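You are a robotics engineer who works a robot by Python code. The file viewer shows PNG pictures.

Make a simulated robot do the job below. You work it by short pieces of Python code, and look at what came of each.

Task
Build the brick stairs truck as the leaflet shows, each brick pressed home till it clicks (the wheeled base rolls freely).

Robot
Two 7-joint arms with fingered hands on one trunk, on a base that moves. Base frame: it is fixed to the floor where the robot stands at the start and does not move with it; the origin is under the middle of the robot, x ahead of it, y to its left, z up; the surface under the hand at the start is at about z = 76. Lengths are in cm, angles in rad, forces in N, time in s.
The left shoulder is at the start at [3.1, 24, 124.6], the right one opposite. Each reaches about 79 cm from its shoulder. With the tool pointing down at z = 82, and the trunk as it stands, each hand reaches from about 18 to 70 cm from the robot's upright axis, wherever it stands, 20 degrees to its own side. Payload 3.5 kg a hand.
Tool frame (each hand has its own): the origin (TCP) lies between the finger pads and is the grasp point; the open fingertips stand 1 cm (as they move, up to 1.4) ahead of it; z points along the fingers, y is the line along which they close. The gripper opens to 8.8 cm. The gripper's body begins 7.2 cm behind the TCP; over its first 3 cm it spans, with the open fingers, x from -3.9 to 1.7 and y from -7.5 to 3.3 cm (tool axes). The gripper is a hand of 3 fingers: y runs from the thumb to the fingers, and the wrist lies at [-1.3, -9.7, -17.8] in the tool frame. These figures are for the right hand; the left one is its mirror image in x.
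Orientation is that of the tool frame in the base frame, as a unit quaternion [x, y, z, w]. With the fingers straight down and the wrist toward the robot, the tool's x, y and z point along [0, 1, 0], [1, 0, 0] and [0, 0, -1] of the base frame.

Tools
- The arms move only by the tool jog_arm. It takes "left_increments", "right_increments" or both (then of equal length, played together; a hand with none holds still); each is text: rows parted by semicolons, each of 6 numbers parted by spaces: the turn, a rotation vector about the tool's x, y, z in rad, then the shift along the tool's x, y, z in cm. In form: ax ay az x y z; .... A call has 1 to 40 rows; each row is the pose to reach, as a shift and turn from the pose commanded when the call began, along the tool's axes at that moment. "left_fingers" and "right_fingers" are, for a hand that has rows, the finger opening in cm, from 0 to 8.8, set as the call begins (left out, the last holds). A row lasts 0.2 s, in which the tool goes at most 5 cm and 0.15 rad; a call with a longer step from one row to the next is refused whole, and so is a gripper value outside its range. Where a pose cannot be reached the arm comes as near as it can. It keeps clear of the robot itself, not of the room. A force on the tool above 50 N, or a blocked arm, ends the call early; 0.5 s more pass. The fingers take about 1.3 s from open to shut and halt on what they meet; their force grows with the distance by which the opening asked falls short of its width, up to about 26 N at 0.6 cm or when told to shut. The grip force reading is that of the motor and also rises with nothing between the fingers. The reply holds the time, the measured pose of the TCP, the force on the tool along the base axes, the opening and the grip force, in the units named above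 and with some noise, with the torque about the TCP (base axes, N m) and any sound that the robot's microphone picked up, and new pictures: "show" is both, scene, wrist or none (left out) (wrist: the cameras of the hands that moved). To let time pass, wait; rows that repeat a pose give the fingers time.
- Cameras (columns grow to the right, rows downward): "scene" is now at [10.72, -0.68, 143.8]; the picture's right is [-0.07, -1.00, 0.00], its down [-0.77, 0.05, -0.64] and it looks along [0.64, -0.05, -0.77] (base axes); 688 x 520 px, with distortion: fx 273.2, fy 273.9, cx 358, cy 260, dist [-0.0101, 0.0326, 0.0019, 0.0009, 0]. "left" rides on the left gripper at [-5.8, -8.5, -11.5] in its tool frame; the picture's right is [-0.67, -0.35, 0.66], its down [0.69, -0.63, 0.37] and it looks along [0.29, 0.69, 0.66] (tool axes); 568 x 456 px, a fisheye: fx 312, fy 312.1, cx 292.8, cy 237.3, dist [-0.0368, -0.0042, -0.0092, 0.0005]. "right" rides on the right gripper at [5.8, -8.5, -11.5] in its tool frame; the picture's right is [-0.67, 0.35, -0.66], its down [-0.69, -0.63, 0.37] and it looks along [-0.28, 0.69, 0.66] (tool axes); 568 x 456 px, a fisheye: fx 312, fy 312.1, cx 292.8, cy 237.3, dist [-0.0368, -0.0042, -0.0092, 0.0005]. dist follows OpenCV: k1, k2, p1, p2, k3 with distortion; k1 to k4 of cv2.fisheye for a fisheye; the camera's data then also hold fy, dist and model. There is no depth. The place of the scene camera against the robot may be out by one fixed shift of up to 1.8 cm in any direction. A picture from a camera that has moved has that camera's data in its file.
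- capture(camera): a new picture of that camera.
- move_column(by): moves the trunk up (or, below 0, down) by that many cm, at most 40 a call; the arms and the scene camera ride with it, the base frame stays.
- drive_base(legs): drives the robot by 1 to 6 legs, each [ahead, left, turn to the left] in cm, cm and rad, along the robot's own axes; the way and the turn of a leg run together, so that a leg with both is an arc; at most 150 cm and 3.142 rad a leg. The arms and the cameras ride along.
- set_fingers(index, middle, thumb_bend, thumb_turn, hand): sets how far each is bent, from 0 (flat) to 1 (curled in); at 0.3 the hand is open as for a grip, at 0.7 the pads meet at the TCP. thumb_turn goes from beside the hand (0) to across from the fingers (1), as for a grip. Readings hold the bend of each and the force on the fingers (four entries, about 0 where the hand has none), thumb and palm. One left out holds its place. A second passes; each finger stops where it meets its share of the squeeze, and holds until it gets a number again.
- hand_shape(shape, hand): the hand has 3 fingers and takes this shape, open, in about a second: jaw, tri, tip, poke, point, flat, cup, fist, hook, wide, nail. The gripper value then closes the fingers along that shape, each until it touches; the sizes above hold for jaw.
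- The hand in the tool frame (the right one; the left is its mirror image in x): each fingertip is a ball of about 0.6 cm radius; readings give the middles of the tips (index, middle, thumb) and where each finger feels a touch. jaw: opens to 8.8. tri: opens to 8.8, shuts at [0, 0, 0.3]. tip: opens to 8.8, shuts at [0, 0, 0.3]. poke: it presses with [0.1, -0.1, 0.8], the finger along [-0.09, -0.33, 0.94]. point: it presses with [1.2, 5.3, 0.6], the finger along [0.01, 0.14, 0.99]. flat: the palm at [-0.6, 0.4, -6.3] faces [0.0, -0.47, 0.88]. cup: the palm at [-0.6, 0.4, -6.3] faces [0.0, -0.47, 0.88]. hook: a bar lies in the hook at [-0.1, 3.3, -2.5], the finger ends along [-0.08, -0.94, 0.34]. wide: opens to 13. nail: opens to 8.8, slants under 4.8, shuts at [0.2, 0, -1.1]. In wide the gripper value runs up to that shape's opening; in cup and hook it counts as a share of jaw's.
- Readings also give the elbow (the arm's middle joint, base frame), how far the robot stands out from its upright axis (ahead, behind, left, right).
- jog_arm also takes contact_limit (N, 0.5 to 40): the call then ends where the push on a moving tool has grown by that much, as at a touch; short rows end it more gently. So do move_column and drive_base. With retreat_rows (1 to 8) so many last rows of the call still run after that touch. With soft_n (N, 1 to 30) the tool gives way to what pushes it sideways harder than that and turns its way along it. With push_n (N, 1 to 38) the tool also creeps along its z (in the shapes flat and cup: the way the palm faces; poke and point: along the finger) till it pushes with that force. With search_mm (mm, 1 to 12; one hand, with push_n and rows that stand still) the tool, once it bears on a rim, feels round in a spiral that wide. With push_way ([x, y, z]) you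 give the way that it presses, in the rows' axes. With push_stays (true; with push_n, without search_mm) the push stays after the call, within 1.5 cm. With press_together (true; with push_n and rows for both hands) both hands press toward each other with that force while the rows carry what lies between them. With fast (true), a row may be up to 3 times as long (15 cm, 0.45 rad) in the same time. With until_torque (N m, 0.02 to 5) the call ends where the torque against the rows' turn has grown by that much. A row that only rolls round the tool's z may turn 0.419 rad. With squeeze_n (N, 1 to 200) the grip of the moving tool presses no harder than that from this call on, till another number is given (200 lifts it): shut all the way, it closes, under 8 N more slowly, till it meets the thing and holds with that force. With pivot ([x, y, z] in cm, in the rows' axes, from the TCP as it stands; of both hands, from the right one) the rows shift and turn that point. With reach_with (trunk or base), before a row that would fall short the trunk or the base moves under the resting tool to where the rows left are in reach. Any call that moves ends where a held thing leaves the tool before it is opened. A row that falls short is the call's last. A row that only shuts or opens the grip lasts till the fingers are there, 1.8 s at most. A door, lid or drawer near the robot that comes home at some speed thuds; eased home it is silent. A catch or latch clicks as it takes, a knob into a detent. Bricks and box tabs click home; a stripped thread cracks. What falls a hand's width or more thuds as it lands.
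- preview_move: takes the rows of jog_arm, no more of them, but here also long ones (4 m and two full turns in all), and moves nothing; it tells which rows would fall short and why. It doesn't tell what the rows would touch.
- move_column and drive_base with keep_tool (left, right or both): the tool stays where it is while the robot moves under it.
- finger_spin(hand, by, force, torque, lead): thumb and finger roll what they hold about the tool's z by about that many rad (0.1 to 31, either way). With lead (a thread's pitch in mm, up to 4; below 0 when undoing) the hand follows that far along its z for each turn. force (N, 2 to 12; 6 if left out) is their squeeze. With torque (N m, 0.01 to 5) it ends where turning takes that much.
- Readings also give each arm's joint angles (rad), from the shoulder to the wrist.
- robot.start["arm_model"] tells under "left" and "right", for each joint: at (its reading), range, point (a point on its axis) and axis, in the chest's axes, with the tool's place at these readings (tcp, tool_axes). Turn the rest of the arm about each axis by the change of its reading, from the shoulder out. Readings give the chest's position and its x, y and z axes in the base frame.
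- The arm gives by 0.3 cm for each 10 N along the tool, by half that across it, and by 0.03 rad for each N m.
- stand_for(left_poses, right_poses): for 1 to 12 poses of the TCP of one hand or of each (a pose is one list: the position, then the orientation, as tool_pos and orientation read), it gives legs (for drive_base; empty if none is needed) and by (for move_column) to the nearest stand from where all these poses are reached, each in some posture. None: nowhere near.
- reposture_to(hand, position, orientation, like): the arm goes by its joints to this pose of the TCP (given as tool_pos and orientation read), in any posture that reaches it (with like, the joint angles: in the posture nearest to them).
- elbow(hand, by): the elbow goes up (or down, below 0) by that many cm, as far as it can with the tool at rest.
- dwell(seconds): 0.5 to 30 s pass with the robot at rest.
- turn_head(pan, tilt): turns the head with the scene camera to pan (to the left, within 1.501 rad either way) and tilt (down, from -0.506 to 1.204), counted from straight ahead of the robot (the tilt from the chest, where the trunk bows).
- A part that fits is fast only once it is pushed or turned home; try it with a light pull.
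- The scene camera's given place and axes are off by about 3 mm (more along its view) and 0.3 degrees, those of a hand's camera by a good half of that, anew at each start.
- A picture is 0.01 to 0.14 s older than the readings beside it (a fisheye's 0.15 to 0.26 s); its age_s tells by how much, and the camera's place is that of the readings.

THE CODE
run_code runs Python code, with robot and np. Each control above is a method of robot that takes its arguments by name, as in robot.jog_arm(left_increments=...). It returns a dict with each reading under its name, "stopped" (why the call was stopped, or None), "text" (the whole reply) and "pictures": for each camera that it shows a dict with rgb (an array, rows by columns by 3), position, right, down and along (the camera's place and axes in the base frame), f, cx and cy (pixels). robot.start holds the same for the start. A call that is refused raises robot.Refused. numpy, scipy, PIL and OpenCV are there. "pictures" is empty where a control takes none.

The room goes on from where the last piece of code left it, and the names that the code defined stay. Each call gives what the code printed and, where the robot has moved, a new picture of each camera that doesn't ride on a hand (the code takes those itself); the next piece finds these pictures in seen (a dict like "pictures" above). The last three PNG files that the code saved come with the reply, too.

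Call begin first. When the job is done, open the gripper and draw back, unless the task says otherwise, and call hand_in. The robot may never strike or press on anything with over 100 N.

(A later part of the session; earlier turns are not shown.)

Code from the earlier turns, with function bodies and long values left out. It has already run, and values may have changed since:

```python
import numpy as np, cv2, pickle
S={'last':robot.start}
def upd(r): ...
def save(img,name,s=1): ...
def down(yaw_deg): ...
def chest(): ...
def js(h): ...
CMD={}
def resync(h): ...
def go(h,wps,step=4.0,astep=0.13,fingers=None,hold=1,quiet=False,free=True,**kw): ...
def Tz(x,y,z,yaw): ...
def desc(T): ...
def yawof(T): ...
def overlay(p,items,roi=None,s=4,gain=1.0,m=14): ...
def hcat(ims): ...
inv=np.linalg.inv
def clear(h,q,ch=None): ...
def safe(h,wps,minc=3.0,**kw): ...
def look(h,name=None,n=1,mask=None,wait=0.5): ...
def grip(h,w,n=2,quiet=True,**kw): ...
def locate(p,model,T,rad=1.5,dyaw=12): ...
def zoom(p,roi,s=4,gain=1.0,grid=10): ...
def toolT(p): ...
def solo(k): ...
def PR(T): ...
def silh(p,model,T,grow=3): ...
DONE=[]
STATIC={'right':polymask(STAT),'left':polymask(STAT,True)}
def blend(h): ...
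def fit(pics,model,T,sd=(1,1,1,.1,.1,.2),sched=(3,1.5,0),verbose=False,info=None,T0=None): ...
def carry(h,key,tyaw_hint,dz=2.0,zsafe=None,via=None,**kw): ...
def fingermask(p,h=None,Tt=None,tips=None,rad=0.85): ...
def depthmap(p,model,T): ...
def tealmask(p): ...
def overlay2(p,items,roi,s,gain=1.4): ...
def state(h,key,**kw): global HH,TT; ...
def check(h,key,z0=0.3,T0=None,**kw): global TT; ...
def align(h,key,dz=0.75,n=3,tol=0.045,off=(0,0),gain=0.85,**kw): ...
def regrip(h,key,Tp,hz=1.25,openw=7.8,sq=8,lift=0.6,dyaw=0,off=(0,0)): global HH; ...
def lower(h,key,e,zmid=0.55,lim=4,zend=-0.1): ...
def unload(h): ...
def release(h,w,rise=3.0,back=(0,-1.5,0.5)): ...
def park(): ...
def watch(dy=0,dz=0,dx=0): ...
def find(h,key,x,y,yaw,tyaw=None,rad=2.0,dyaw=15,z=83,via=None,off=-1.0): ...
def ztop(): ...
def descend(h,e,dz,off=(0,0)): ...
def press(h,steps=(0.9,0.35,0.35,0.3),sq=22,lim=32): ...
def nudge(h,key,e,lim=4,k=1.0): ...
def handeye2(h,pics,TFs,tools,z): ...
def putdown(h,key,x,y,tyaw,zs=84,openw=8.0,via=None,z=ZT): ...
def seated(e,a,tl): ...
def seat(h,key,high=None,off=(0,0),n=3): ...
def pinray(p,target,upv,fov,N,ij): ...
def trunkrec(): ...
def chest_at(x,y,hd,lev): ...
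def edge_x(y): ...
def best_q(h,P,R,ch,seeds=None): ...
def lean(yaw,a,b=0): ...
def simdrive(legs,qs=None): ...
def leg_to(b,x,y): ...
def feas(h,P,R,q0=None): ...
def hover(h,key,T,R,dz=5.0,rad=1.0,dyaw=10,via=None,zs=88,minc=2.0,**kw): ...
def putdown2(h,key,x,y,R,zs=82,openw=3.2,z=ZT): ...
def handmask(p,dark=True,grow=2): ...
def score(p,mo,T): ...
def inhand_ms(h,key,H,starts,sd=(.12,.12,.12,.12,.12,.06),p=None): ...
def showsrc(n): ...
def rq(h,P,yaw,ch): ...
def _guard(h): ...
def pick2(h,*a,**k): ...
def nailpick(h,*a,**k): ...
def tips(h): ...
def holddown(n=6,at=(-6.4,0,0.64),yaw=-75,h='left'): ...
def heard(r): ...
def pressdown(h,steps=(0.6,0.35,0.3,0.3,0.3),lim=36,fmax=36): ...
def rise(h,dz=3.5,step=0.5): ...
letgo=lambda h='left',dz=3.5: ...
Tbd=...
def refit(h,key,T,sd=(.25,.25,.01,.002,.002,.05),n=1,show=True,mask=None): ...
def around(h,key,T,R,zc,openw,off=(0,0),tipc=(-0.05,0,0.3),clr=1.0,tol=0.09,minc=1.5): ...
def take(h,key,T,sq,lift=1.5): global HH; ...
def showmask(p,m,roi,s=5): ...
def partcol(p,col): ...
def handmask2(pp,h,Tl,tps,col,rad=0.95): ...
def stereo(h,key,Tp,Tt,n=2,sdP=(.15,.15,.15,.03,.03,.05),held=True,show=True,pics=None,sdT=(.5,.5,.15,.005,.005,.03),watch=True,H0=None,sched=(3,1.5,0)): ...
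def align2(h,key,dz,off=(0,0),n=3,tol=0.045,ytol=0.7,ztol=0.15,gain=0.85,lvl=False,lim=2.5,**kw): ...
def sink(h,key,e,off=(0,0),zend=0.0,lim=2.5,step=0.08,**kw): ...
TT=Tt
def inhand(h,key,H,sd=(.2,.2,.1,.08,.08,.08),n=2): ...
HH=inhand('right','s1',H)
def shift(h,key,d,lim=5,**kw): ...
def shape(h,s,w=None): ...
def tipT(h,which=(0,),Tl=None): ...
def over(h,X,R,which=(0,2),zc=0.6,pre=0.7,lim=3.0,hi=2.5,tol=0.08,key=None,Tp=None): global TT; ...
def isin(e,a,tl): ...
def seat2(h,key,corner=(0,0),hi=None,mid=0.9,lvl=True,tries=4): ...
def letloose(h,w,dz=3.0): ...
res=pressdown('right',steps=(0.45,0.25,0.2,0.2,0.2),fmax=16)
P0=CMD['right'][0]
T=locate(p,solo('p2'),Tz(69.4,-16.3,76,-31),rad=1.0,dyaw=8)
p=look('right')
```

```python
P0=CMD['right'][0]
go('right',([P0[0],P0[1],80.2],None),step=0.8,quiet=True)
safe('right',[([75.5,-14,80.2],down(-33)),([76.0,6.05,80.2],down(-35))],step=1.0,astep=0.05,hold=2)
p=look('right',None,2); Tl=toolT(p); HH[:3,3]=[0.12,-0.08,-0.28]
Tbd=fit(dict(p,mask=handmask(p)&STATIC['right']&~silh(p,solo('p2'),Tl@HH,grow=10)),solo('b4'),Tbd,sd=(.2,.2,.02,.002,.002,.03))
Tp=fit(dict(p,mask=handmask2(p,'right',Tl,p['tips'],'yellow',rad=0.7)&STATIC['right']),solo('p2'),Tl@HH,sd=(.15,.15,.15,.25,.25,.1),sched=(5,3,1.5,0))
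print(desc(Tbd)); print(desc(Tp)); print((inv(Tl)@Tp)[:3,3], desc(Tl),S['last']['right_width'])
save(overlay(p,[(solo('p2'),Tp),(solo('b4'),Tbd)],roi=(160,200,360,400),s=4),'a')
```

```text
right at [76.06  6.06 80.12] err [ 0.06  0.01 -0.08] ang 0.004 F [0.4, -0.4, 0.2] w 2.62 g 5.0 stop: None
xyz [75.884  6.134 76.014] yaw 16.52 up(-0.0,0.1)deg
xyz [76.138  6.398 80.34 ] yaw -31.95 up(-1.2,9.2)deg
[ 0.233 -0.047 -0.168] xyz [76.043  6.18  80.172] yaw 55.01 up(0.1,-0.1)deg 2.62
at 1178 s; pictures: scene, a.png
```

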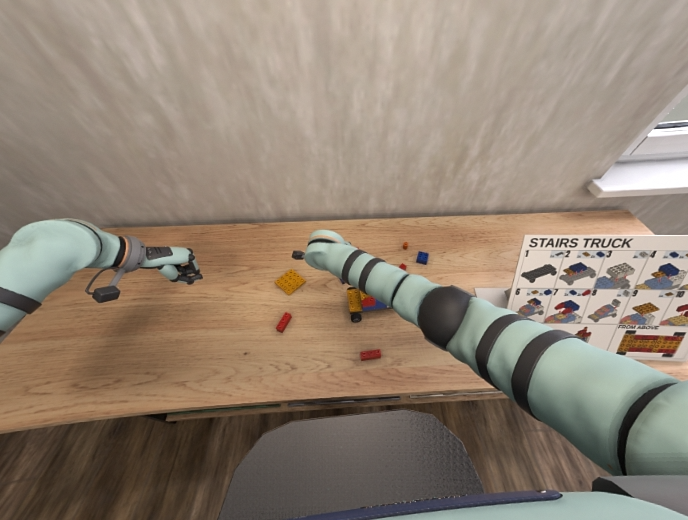

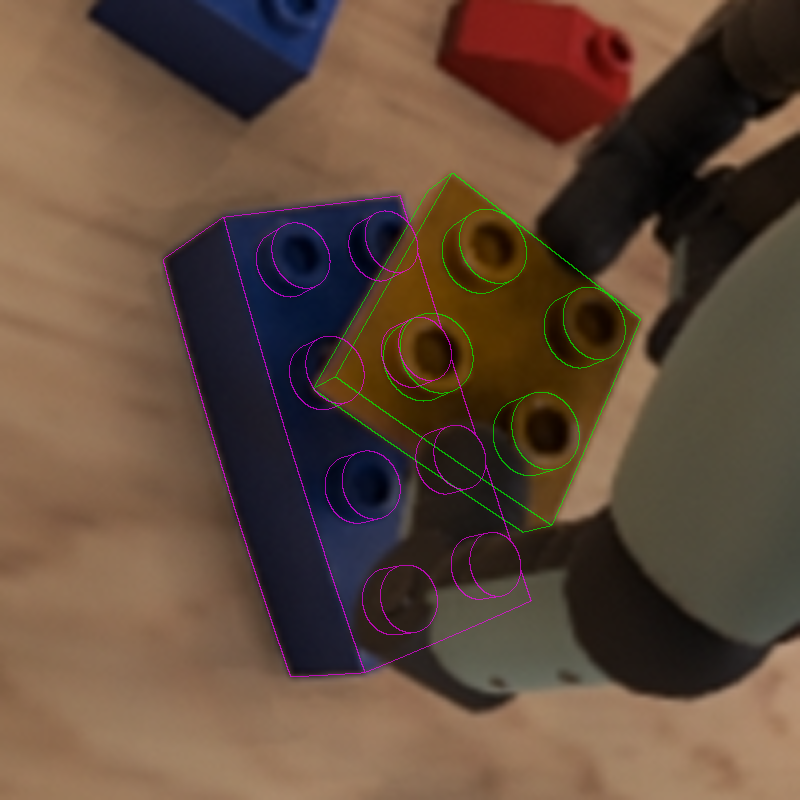

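```python
P0=CMD['right'][0]+np.r_[(Tbd[:2,3]-Tp[:2,3]),0]
go('right',([P0[0],P0[1],79.0],down(-39)),step=0.5,astep=0.04,quiet=True)
r=go('right',([P0[0],P0[1],77.8],None),step=0.12,contact_limit=2.5)
grip('right',4.4,n=3); rise('right',4.5,step=0.8)
shape('right','tip',4.3)
Tp,Tl=refit('right','p2',Tz(Tbd[0,3],Tbd[1,3],78.34,-36),sd=(.3,.3,.02,.01,.01,.1),n=2); print(desc(Tp))
print(feas('right',[64.4,-1.5,84],down(86.6)))
print([(r[0].round(0).tolist(),round(r[1],2),r[2].round(2).tolist()) for r in best_q('right',[64.4,-1.5,84],down(86.6),chest())])
```

```text
right at [75.93  5.67 78.35] err [ 0.17 -0.12  0.55] ang 0.005 F [0.3, -0.2, 1.1] w 2.59 g 4.5 stop: stopped in row 9 (right hand): the force on the tool changed by as much as was asked; the commanded pose now lies on the row's line, as far along as the tool got
xyz [75.998  6.137 78.343] yaw -38.62 up(-0.0,0.0)deg
clear [ 5.  20.3 25.9] e 0.0 marg 0.69(j5) elb 1.38 | every row is in reach right fingertips at the last pose, as now bent (
[([7.0, 17.0, 26.0], np.float64(0.79), [0.61, 0.39, -0.47, 1.36, 1.67, -1.67, -0.62]), ([5.0, 20.0, 26.0], np.float64(0.94), [0.85, 0.67, -1.0, 1.38, 1.93, -1.18, -0.72]), ([5.0, 20.0, 26.0], np.float64(0.71), [1.07, 0.75, -1.39, 1.38, 2.15, -0.89, -0.87])]
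at 1188 s; pictures: scene, f.png
```

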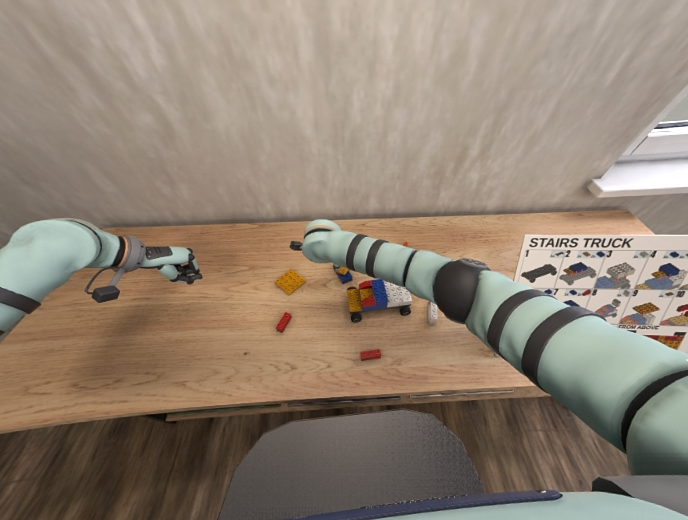

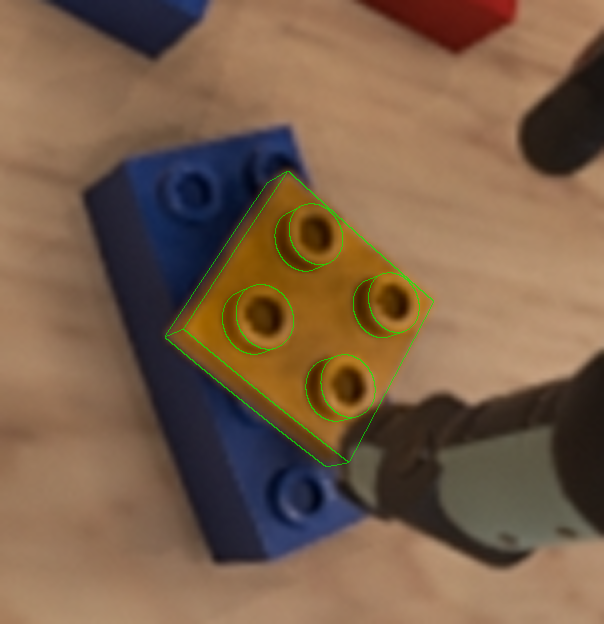

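```python
Tp=around('right','p2',Tp,down(yawof(Tp)),0.48,4.3)
take('right','p2',Tp,4,lift=1.5)
carry('right','p2',-3,dz=1.8)
watch(dy=-3,dz=1.5)
e=state('right','p2',sdP=(.3,.3,.3,.05,.05,.1))
```

```text
off by [ 0.01 -0.11  0.03] tips [[0.08, 2.68, 0.45], [-0.04, -2.78, 0.32]]
  off by [ 0.   -0.1   0.06] tips [[0.08, 2.68, 0.45], [-0.04, -2.78, 0.32]]
  off by [-0.06  0.08  0.07] tips [[0.08, 2.68, 0.45], [-0.04, -2.78, 0.32]]
right tip w 2.77 g 3.5 tips [[0.06, 1.81, 0.32], [-0.66, -0.42, -4.36], [-0.03, -2.21, 0.19]] bend [0.58, 0.96, 0.56, 1.0] ff [4.4, 0.1, 0.0, 0.0, 4.2, 0.1] F [0.8, 0.2, -0.8]
   touch [[0.02, 1.48, 0.31], None, [-0.02, -1.76, 0.18]] pos [76.09  5.92 78.93]
right tip w 2.63 g 4.0 tips [[-0.02, 1.84, 0.39], [-0.66, -0.33, -4.61], [-0.03, -2.21, 0.19]] bend [0.58, 0.98, 0.56, 1.0] ff [4.5, 0.0, 0.0, 0.1, 4.6, 0.1] F [-0.2, 0.0, -0.4]
  in hand [ 0.02 -0.14  0.64] expected [ 0.07 -0.2   0.58] rot [ 0.8  0.5 -0.4]
right at [64.55 -1.34 85.56] err [0.03 0.15 0.06] ang 0.006 F [-0.8, -0.1, 0.1] w 2.62 g 3.7 stop: None
right tip w 2.62 g 3.7 tips [[-0.02, 1.84, 0.39], [-0.66, -0.33, -4.61], [-0.03, -2.21, 0.19]] bend [0.58, 0.98, 0.56, 1.0] ff [4.3, 0.0, 0.1, 0.0, 4.4, 0.1] F [-0.8, -0.1, 0.1]
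  now [-0.051 -0.058  1.718] yaw -0.92 tilt [0.1 0.9] | H [ 0.01 -0.15  0.73] | truck [64.43 -1.51 79.25] -93.4 reg [-0.08  0.03 -0.07] F [0.13, -0.12, 0.43]
at 1204 s; pictures: scene, f.png, h.png, m.png
```

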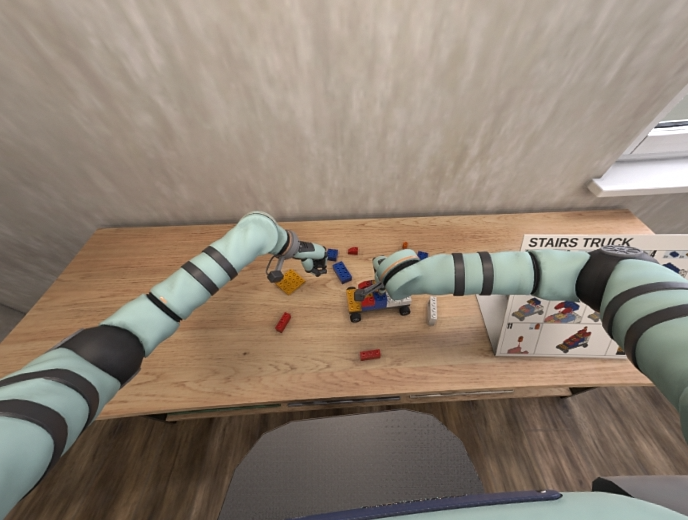

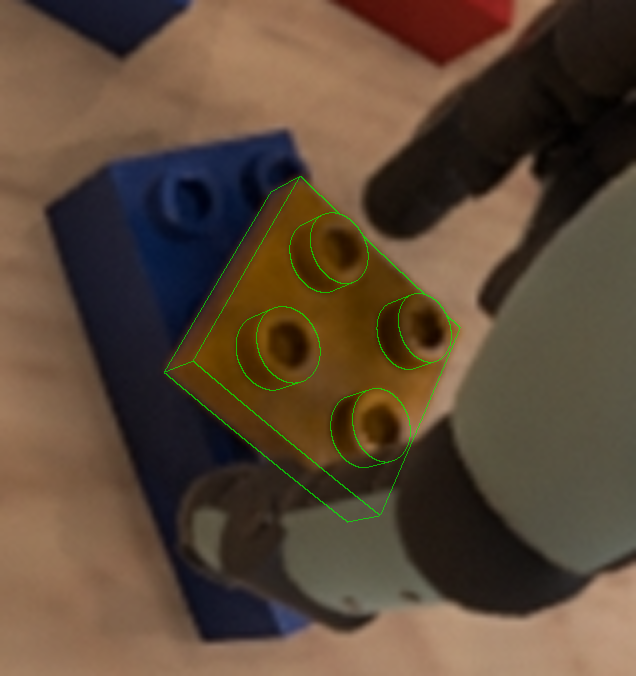

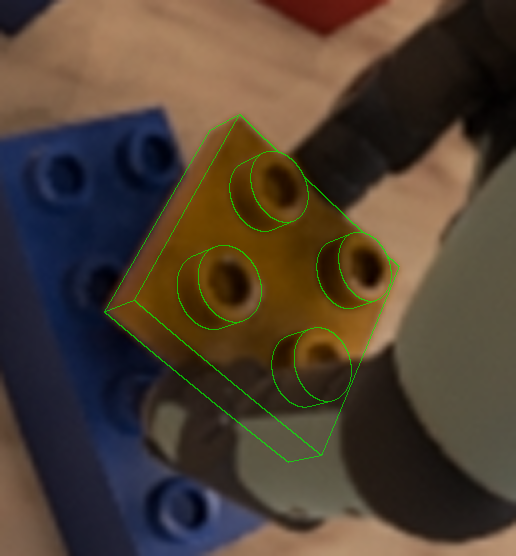

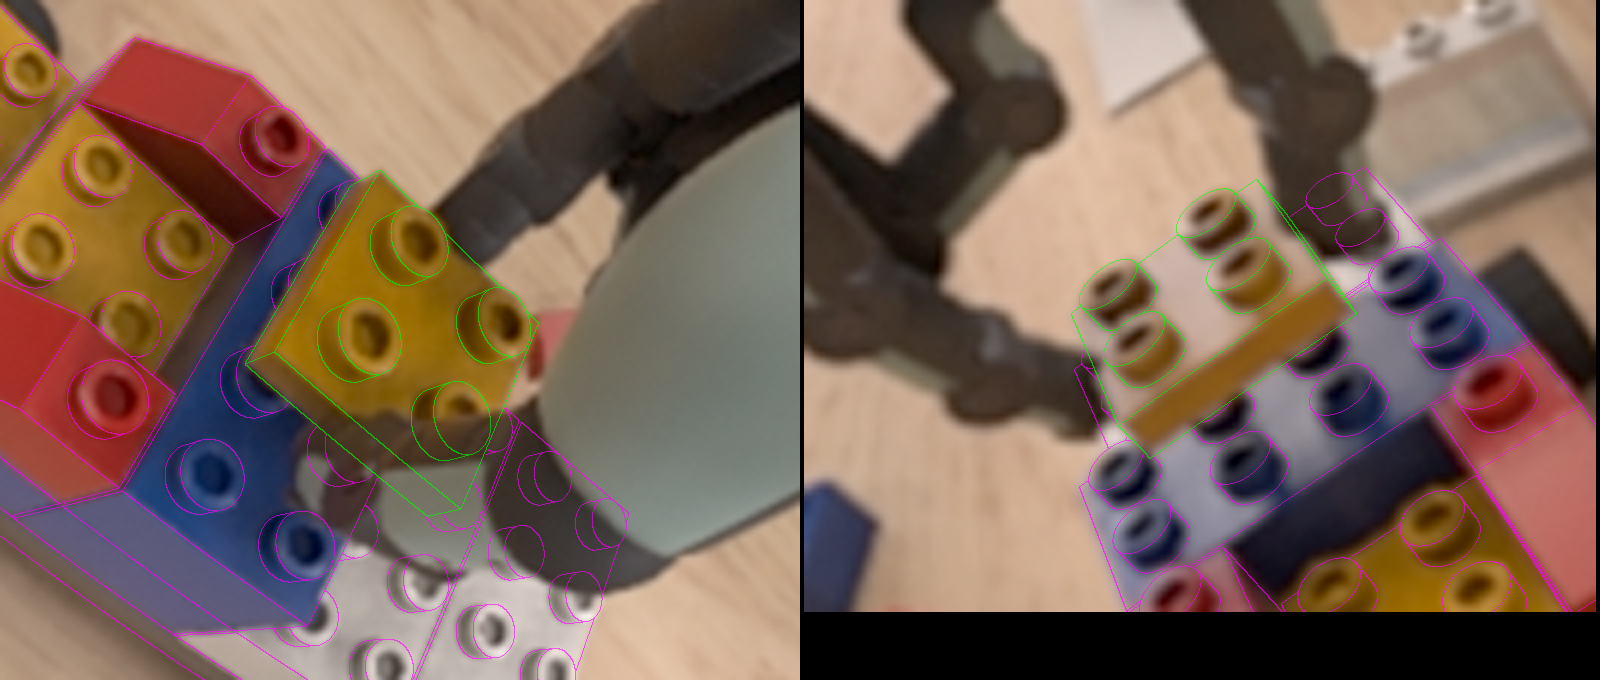

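```python
js('right'); print(clear('right',S['last']['right_joint angles']).round(1))
r=upd(robot.elbow(hand='right',by=-10)); resync('right'); js('right'); print(clear('right',S['last']['right_joint angles']).round(1))
HA=HH.copy()
e,a,tl,ok=align2('right','p2',0.95,n=1,tol=0.05,H0=HA,lim=3)
HA=HH.copy()
e,a,tl,ok=align2('right','p2',0.72,n=5,tol=0.035,gain=0.6,H0=HA,lim=3.5)
```

```text
right q [0.97, 0.714, -1.354, 1.85, 0.805, -1.499, 1.93] elbow [43.15, -27.45, 110.58]
[ 8.9 21.9 27.2]
right q [0.585, 0.517, -0.871, 1.833, 0.672, -1.655, 1.539] elbow [36.26, -24.41, 101.55]
[10.4 18.  27. ]
  now [-0.068 -0.027  1.709] yaw -0.79 tilt [0.3 0.9] | H [ 0.03 -0.15  0.73] | truck [64.43 -1.48 79.24] -93.4 reg [-0.01  0.01  0.05] F [0.29, -0.35, -0.08]
  now [-0.086 -0.085  0.908] yaw 0.03 tilt [0.5 0.8] | H [ 0.04 -0.14  0.74] | truck [64.45 -1.55 79.18] -93.4 reg [-0.05  0.04  0.05] F [0.0, 0.18, 0.0]
  now [-0.069 -0.082  0.897] yaw 0.05 tilt [0.6 0.7] | H [ 0.04 -0.14  0.74] | truck [64.46 -1.54 79.18] -93.4 reg [ 0.   -0.01  0.  ] F [0.15, -0.81, -0.12]
  now [-0.052  0.071  0.81 ] yaw 0.02 tilt [0.5 0.9] | H [ 0.04 -0.14  0.74] | truck [64.4  -1.48 79.28] -93.4 reg [ 0.05 -0.06 -0.1 ] F [-0.18, 0.01, 0.06]
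  now [0.037 0.057 0.755] yaw 0.12 tilt [0.6 0.7] | H [ 0.04 -0.14  0.74] | truck [64.4  -1.45 79.19] -93.4 reg [-0.01 -0.03  0.09] F [-0.45, -0.12, 0.08]
  now [ 0.016 -0.048  0.694] yaw -0.01 tilt [0.5 0.7] | H [ 0.03 -0.13  0.75] | truck [64.39 -1.51 79.25] -93.5 reg [ 0.01  0.07 -0.06] F [-0.08, 0.23, 0.22]
  now [ 0.02  -0.046  0.692] yaw -0.06 tilt [0.6 0.7] | H [ 0.03 -0.13  0.75] | truck [64.4  -1.52 79.26] -93.5 reg [-0.02  0.   -0.01] F [-0.01, -0.11, 0.05]
  now [0.017 0.048 0.749] yaw -0.01 tilt [0.6 0.7] | H [ 0.04 -0.14  0.73] | truck [64.38 -1.47 79.25] -93.4 reg [ 0.03 -0.05 -0.01] F [0.09, -0.07, 0.29]
at 1215 s; pictures: scene, m.png
```

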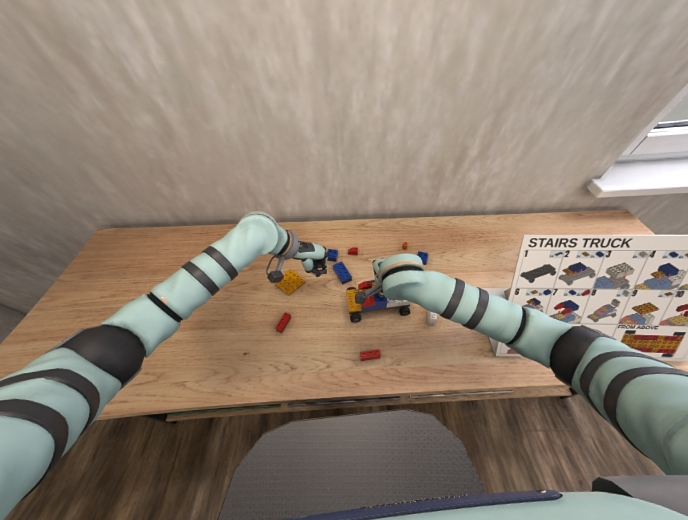

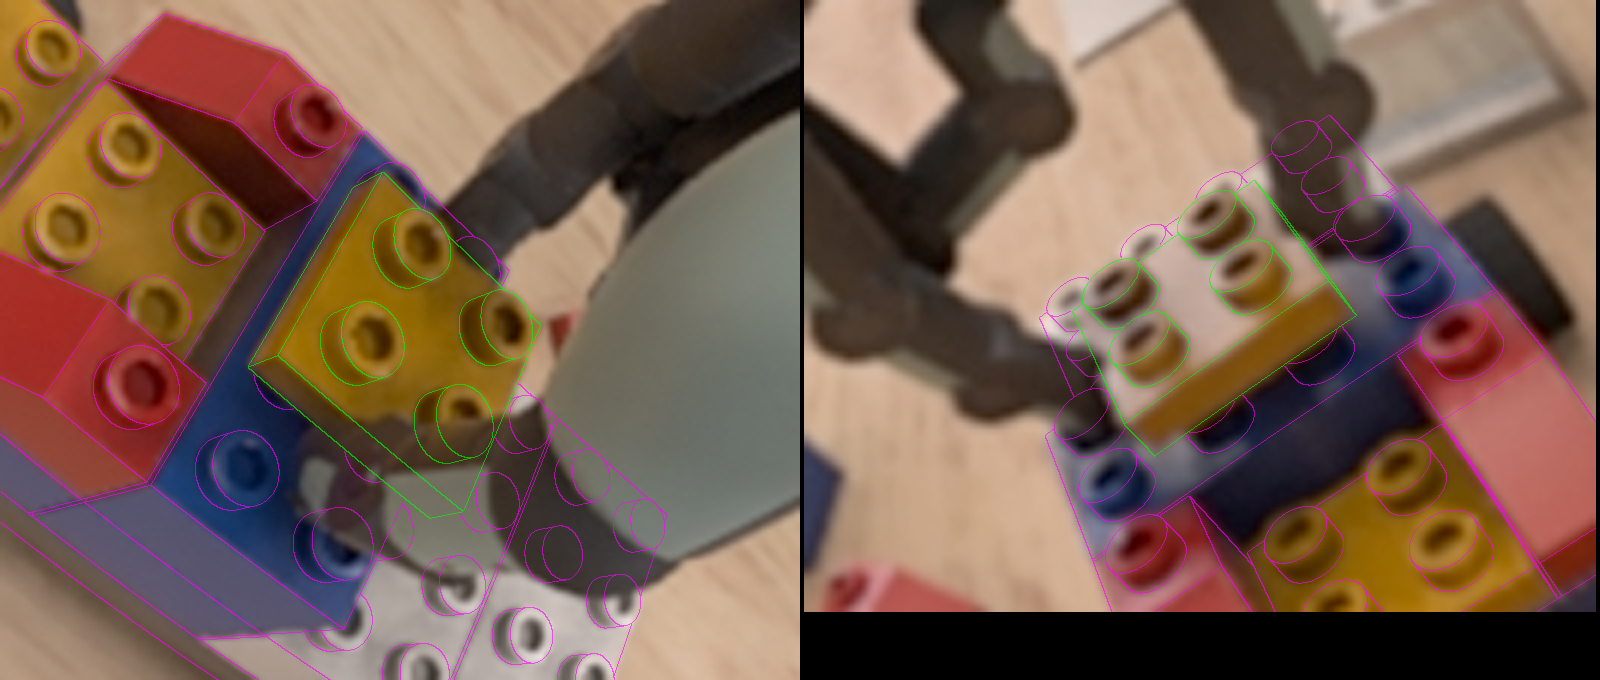

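```python
e,a,tl,ok=align2('right','p2',0.6,n=3,tol=0.035,ztol=0.07,gain=0.6,H0=HA,lim=3.5)
if np.abs(e[:2]).max()<0.06:
    grip('right',3.7,n=3)
    Tp=check('right','p2',z0=0.38)
```

```text
now [0.02  0.05  0.743] yaw 0.02 tilt [0.6 0.7] | H [ 0.04 -0.14  0.74] | truck [64.38 -1.47 79.25] -93.4 reg [-0.01  0.    0.  ] F [0.19, -0.32, -0.03]
  now [-0.002  0.034  0.639] yaw -0.02 tilt [0.5 0.8] | H [ 0.04 -0.14  0.73] | truck [64.44 -1.5  79.26] -93.5 reg [-0.06  0.03 -0.  ] F [-0.09, 0.05, -0.18]
  check p2 [-0.005  0.025  0.353] yaw 0.34 tilt [0.9 0.5] | truck xyz [64.44  -1.551 79.261] yaw -93.45 up(-0.1,0.3)deg reg [ 0.02  0.01 -0.  ]
at 1219 s; pictures: scene, m.png
```

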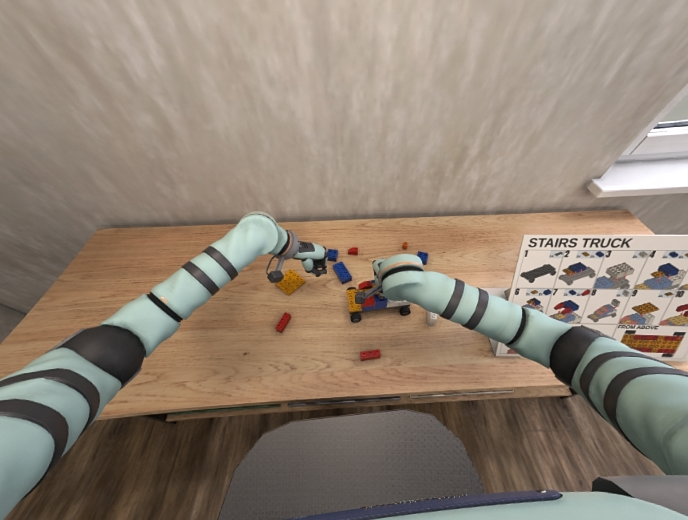

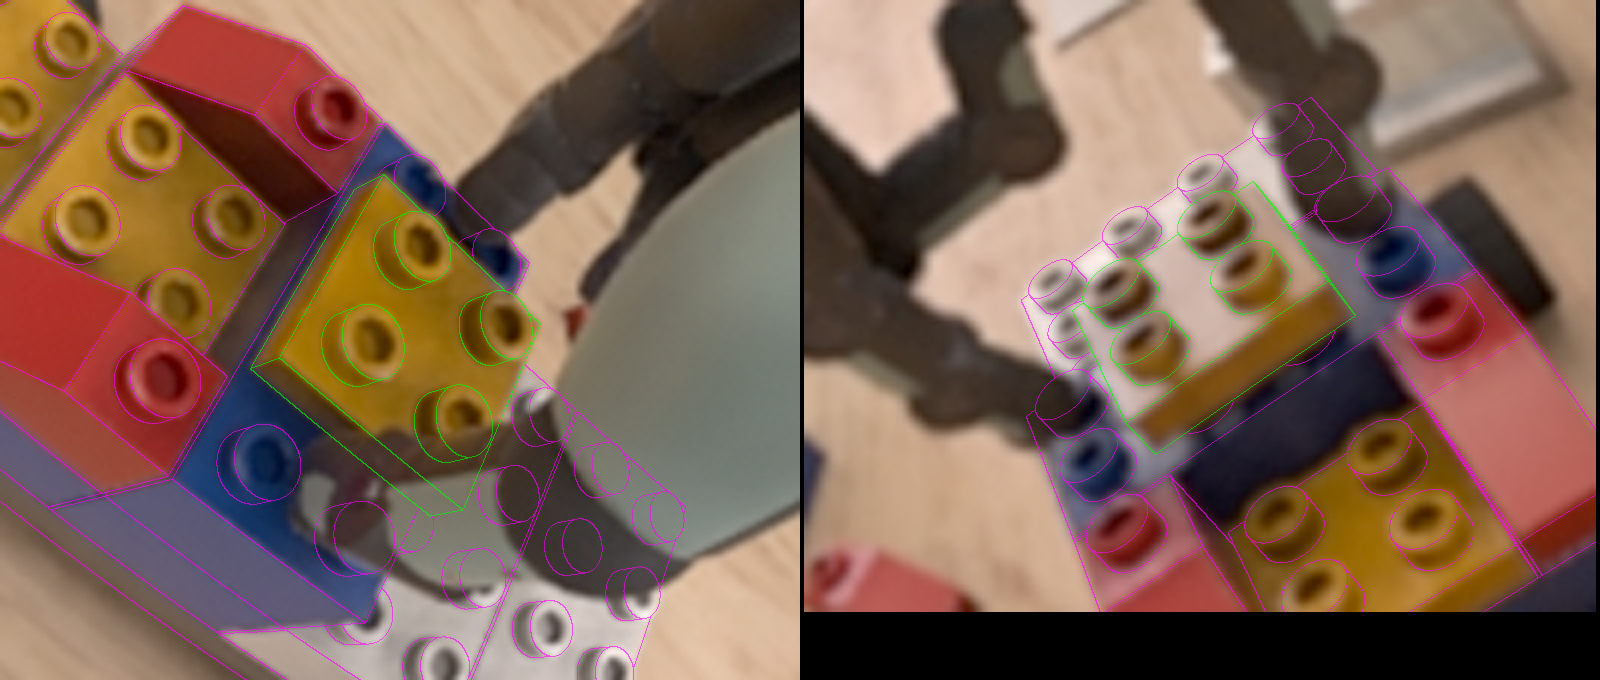

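```python
rise('right',3.2)
shape('right','poke')
over('right',(0,-0.1,3.84+0.34+0.64),down(yawof(TT)+90),which=(0,),key='p2',pre=0.9)
res=pressdown('right',steps=(0.55,0.3,0.25,0.2,0.2),fmax=19); print(res)
rise('right',3.2)
Tp=check('right','p2',z0=0.05 if res else 0.25)
```

```text
right at [64.22 -1.85 84.89] err [ 0.06 -0.06  0.49] ang 0.003 F [0.1, 1.3, 1.8] w 0.0 g 0.0 stop: stopped in row 14 (right hand): the force on the tool changed by as much as was asked; the commanded pose now lies on the row's line, as far along as the tool got
  tips at [[0.1, -0.12, 5.36]] aim [ 0.   -0.1   5.42]
  press 0.55 z 84.82 F [1.6, 0.3, 7.6] tips [[0.19, -0.04, 0.19], [0.44, -0.19, -3.48]] None None
  press 0.3 z 84.65 F [0.6, 0.9, 11.4] tips [[0.22, -0.1, 0.23], [0.5, -0.33, -3.46]] click None
click
  check p2 [-0.003  0.026 -0.008] yaw 0.05 tilt [ 0.2 -0.8] | truck xyz [64.459 -1.716 79.198] yaw -93.49 up(-0.1,0.2)deg reg [-0.03  0.05  0.03]
at 1233 s; pictures: scene, m.png
```

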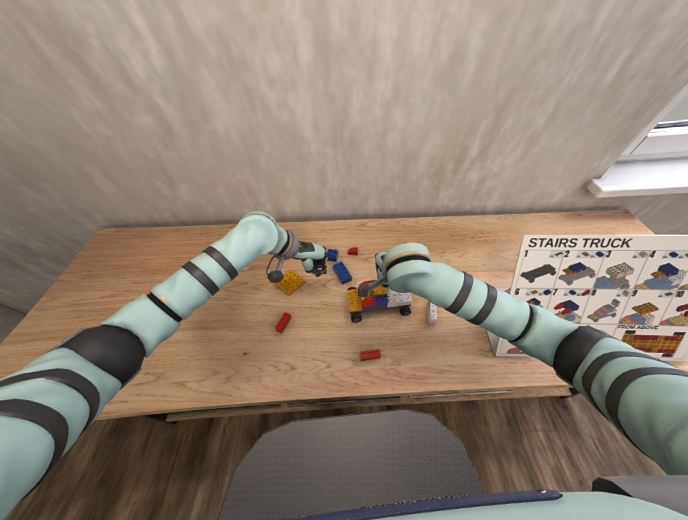

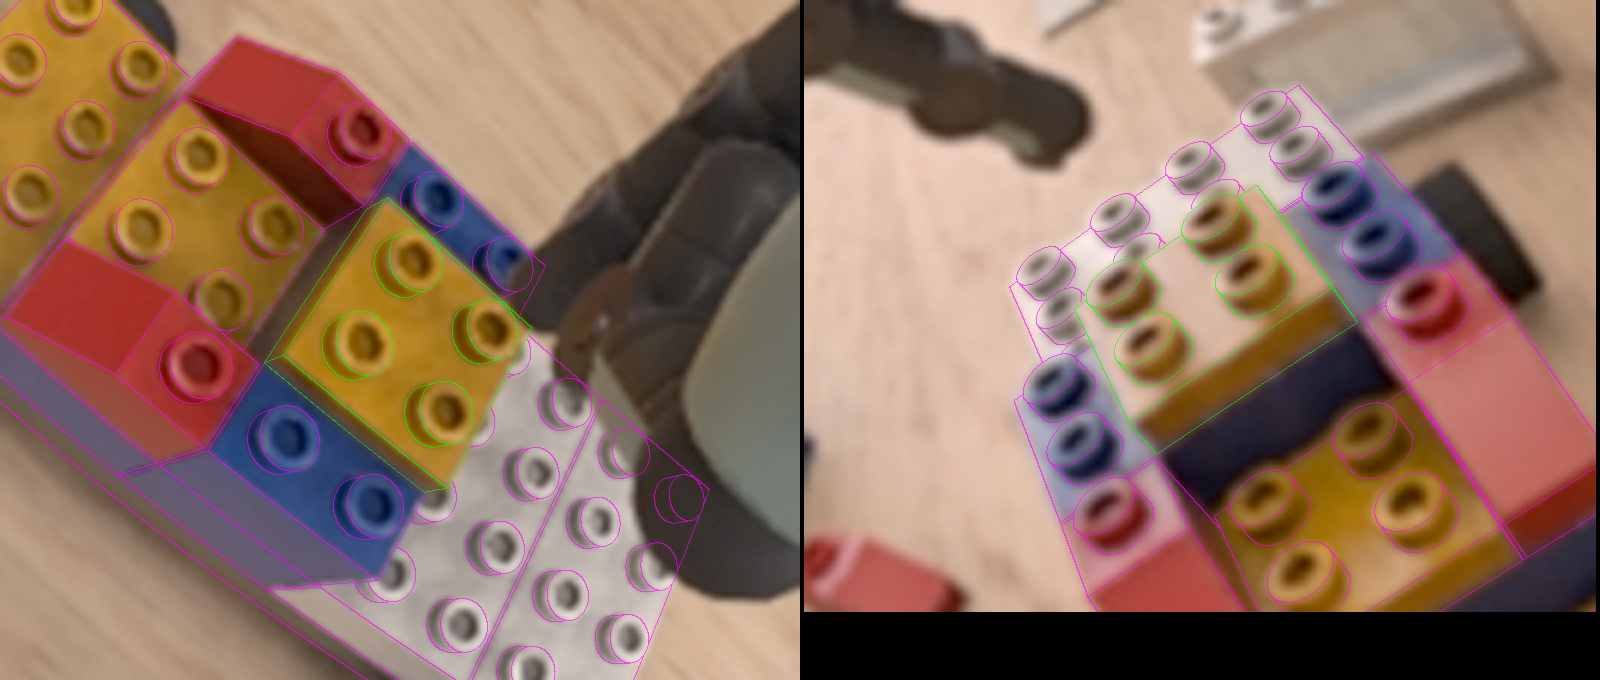

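```python
DONE.append('p2'); park()
shape('right','jaw',5.0)
print(feas('right',[76.4,-18.6,77.5],down(-29)))
P0=CMD['right'][0]
safe('right',[([P0[0],P0[1],89],None),([76.2,-17,88],down(-29)),([76.3,-18.6,82],down(-29))],hold=3); js('right')
S['p']=p=look('right',None,2)
T=locate(p,solo('q2'),Tz(76.5,-18.6,76,-29),rad=1.0,dyaw=8); print(desc(T))
save(hcat([p['rgb'],overlay(p,[(solo('q2'),T)],s=3,m=40)]),'f')
```

```text
clear [ 3.2 13.8 12.9] e 0.0 marg 0.88(j2) elb 0.98 | every row is in reach right fingertips at the last pose, as now bent (
right at [ 76.27 -18.33  81.94] err [-0.03  0.27 -0.06] ang 0.004 F [0.0, 0.1, 0.1] w 5.09 g 0.1 stop: None
  clearance now [ 3.5 18.6 13.1]
right q [0.742, 0.539, -0.714, 1.187, 0.642, -1.312, 1.459] elbow [40.44, -24.59, 104.83]
xyz [ 76.356 -18.637  75.995] yaw -29.35 up(-0.0,0.0)deg
at 1241 s; pictures: scene, f.png
```

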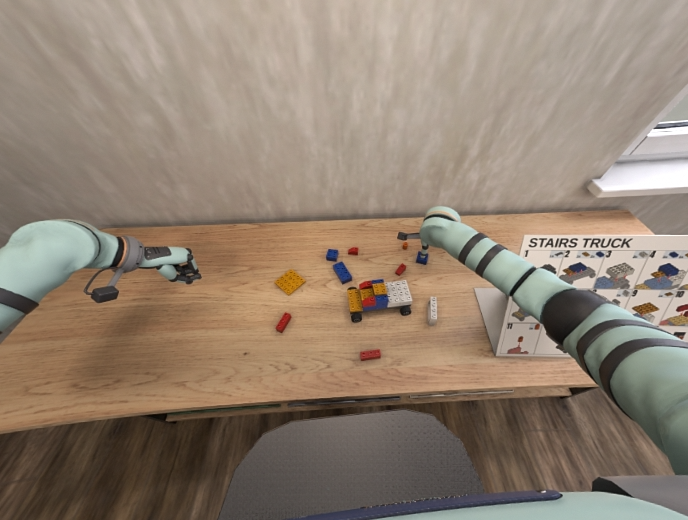

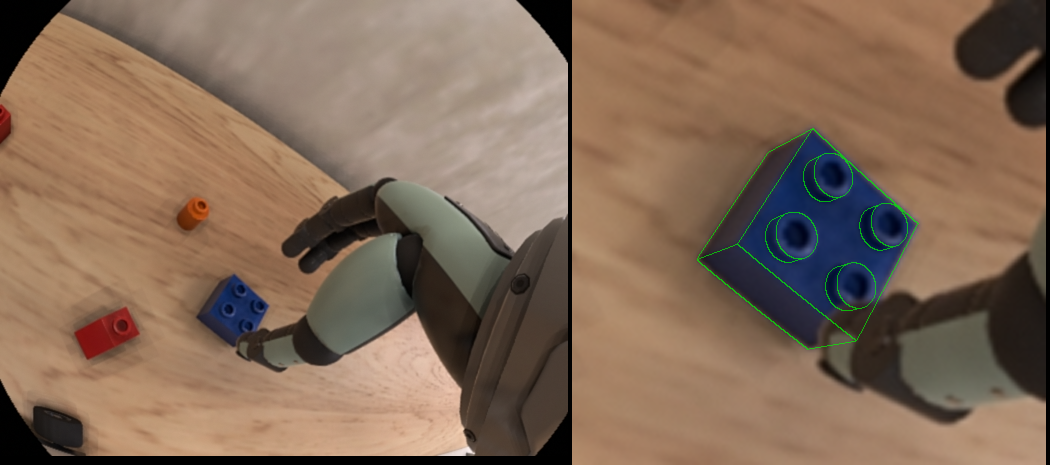

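```python
T=around('right','q2',T,down(yawof(T)),1.25,4.8,tipc=(-0.1,0,0.3))
take('right','q2',T,7,lift=2.0)
P0=CMD['right'][0]
safe('right',[([75.5,-15,82],None),([74,-10,87.5],down(-10))],step=2.5)
carry('right','q2',-3,dz=3.4)
watch(dy=-6,dz=4)
e=state('right','q2',sdP=(.3,.3,.3,.05,.05,.1)); js('right')
```

```text
clearance now [ 3.4 16.7 12.9]
  off by [ 0.13  0.06 -0.11] tips [[0.5, 3.01, 0.34], [0.0, -2.93, 0.32]]
  off by [ 0.03 -0.03 -0.04] tips [[0.5, 3.01, 0.34], [0.0, -2.93, 0.32]]
right jaw w 2.75 g 7.0 tips [[0.49, 1.79, 0.37], [-0.89, 1.91, 0.33], [0.04, -2.09, 0.23]] bend [0.58, 0.58, 0.56, 1.0] ff [4.4, 2.1, 0.0, 0.0, 6.3, 0.0] F [0.3, -0.6, -0.6]
   touch [[0.52, 1.48, 0.28], [-0.93, 1.5, 0.26], [0.01, -1.67, 0.18]] pos [ 76.31 -18.51  77.57]
right jaw w 2.74 g 6.6 tips [[0.49, 1.79, 0.37], [-0.89, 1.91, 0.33], [0.04, -2.09, 0.23]] bend [0.58, 0.58, 0.56, 1.0] ff [4.3, 2.0, 0.0, 0.0, 6.4, 0.1] F [-0.7, 0.1, 0.4]
  in hand [-0.1  -0.07  1.57] expected [-0.08  0.1   1.58] rot [0.6 0.  0.4]
right at [74.06 -9.93 87.36] err [ 0.06  0.07 -0.14] ang 0.004 F [-0.8, 0.8, -0.5] w 2.74 g 7.1 stop: None
  clearance now [ 6.2 21.2 16.4]
right at [65.74 -4.8  86.02] err [-0.18  0.1  -0.09] ang 0.005 F [1.6, 0.8, 0.3] w 2.74 g 7.4 stop: None
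right jaw w 2.74 g 7.4 tips [[0.49, 1.79, 0.37], [-0.89, 1.91, 0.33], [0.04, -2.09, 0.23]] bend [0.58, 0.58, 0.56, 1.0] ff [4.4, 2.0, 0.0, 0.0, 6.4, 0.0] F [1.6, 0.8, 0.3]
  now [-0.034 -0.203  3.376] yaw -0.02 tilt [-0.9 -0.2] | H [-0.09 -0.14  1.49] | truck [64.46 -1.66 79.31] -93.5 reg [-0.01 -0.07 -0.07] F [0.11, 0.17, 0.31]
right q [0.564, 0.581, -0.798, 1.827, 0.702, -1.566, 1.419] elbow [35.45, -25.86, 101.96]
at 1258 s; pictures: scene, f.png, h.png, m.png
```

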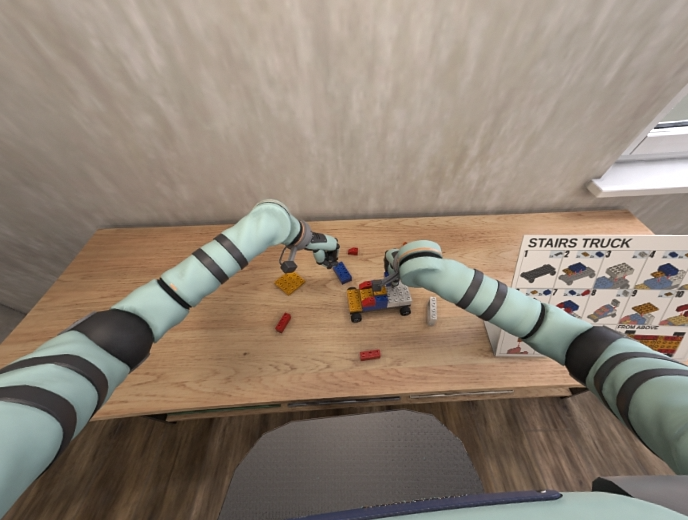

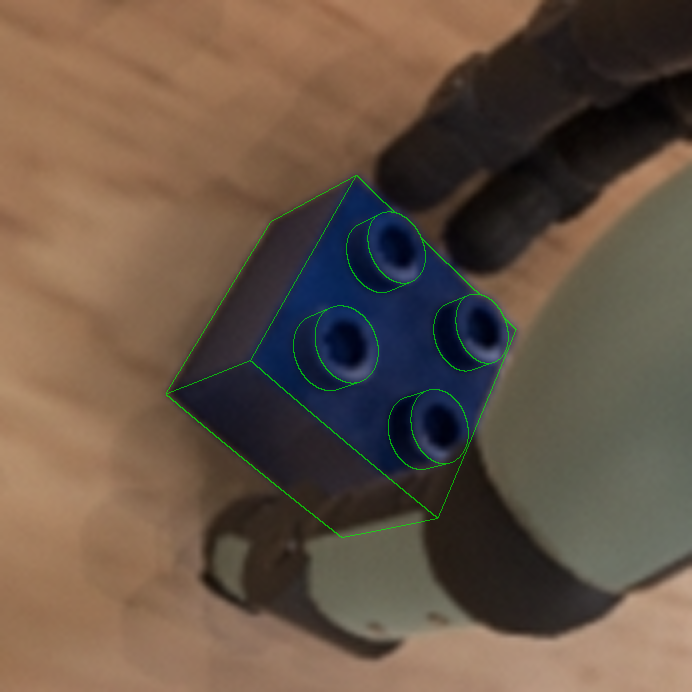

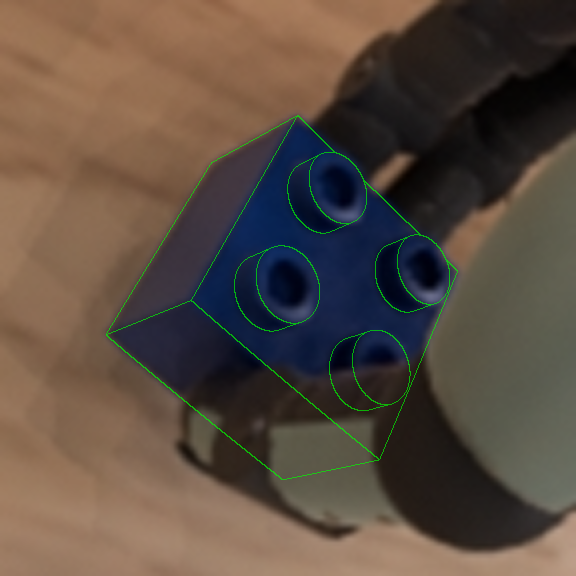

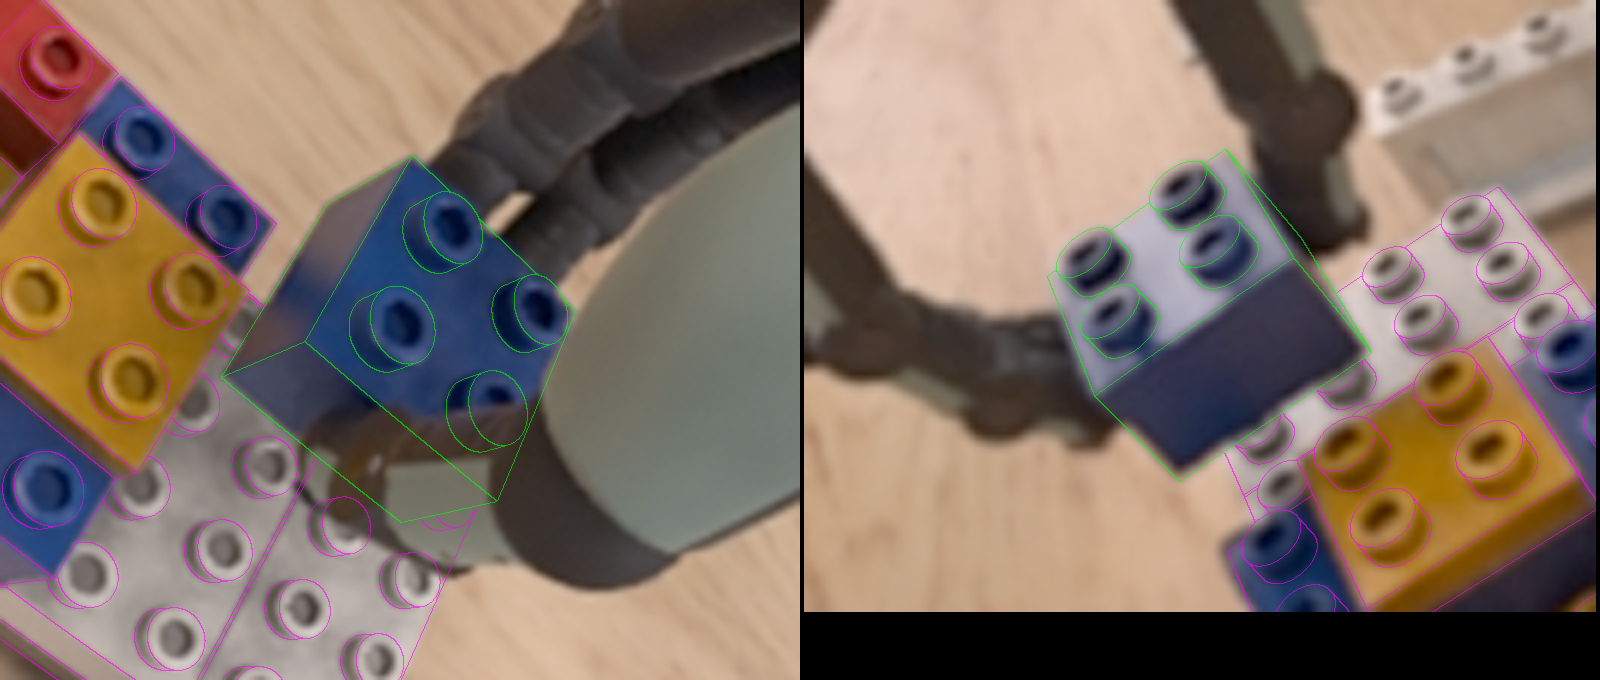

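```python
ok=seat2('right','q2',corner=(-1,0),hi=3.2); print(ok)
if ok:
    grip('right',0,n=2,squeeze_n=20)
    res=pressdown('right',steps=(0.5,0.3,0.25,0.2),fmax=17,lim=22); print(res)
    letloose('right',4.6,dz=3.5); Tp=check('right','q2',z0=0.05 if res else 0.25)
```

```text
now [-0.036 -0.207  3.384] yaw -0.03 tilt [-1.  -0.2] | H [-0.09 -0.14  1.49] | truck [64.46 -1.67 79.31] -93.5 reg [ 0.  0. -0.] F [-0.45, 0.22, -0.03]
  now [ 0.318 -0.021  3.197] yaw -0.04 tilt [-0.   0.2] | H [-0.09 -0.14  1.48] | truck [64.5  -1.61 79.25] -93.5 reg [-0.04 -0.06  0.05] F [0.44, 0.08, 0.31]
  now [ 0.314 -0.022  3.193] yaw -0.02 tilt [-0.   0.3] | H [-0.09 -0.14  1.48] | truck [64.5  -1.61 79.26] -93.5 reg [ 0.    0.01 -0.  ] F [-0.16, 0.41, -0.07]
  now [0.202 0.128 0.883] yaw 0.25 tilt [0.7 0.5] | H [-0.06 -0.15  1.49] | truck [64.45 -1.57 79.32] -93.4 reg [ 0.05 -0.04 -0.06] F [0.02, -0.21, 0.0]
  now [0.202 0.126 0.884] yaw 0.24 tilt [0.7 0.6] | H [-0.06 -0.15  1.49] | truck [64.45 -1.57 79.32] -93.4 reg [-0. -0. -0.] F [0.07, -0.13, -0.16]
  now [ 0.016 -0.013  0.7  ] yaw 0.18 tilt [0.9 0.4] | H [-0.03 -0.15  1.48] | truck [64.42 -1.59 79.27] -93.5 reg [0.02 0.02 0.05] F [-0.02, -0.15, 0.37]
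right at [65.92 -4.96 82.85] err [-0.07 -0.06  0.04] ang 0.005 F [0.6, 0.4, 2.3] w 2.79 g 7.1 stop: stopped in row 9 (right hand): the force on the tool changed by as much as was asked; the commanded pose now lies on the row's line, as far along as the tool got
  now [-0.052  0.017  0.34 ] yaw 0.45 tilt [ 1.2 -1.3] | H [-0.02 -0.14  1.43] | truck [64.39 -1.68 79.2 ] -93.5 reg [0.02 0.   0.06] F [0.13, 0.18, 2.24]
True
  press 0.5 z 82.83 F [-1.0, -0.1, 11.1] tips [[0.48, 1.66, 0.34], [0.14, -2.05, 0.18]] None None
  press 0.3 z 82.5 F [-0.3, 0.3, 9.4] tips [[0.48, 1.66, 0.34], [0.14, -2.05, 0.18]] None None
  press 0.25 z 82.45 F [0.5, 0.0, 14.7] tips [[0.48, 1.66, 0.34], [0.03, -2.15, 0.22]] click None
click
  check q2 [ 0.003  0.031 -0.035] yaw 0.12 tilt [ 0.2 -0.3] | truck xyz [64.393 -1.789 79.368] yaw -93.61 up(-0.1,0.1)deg reg [-0.01  0.1  -0.16]
at 1277 s; pictures: scene, m.png
```

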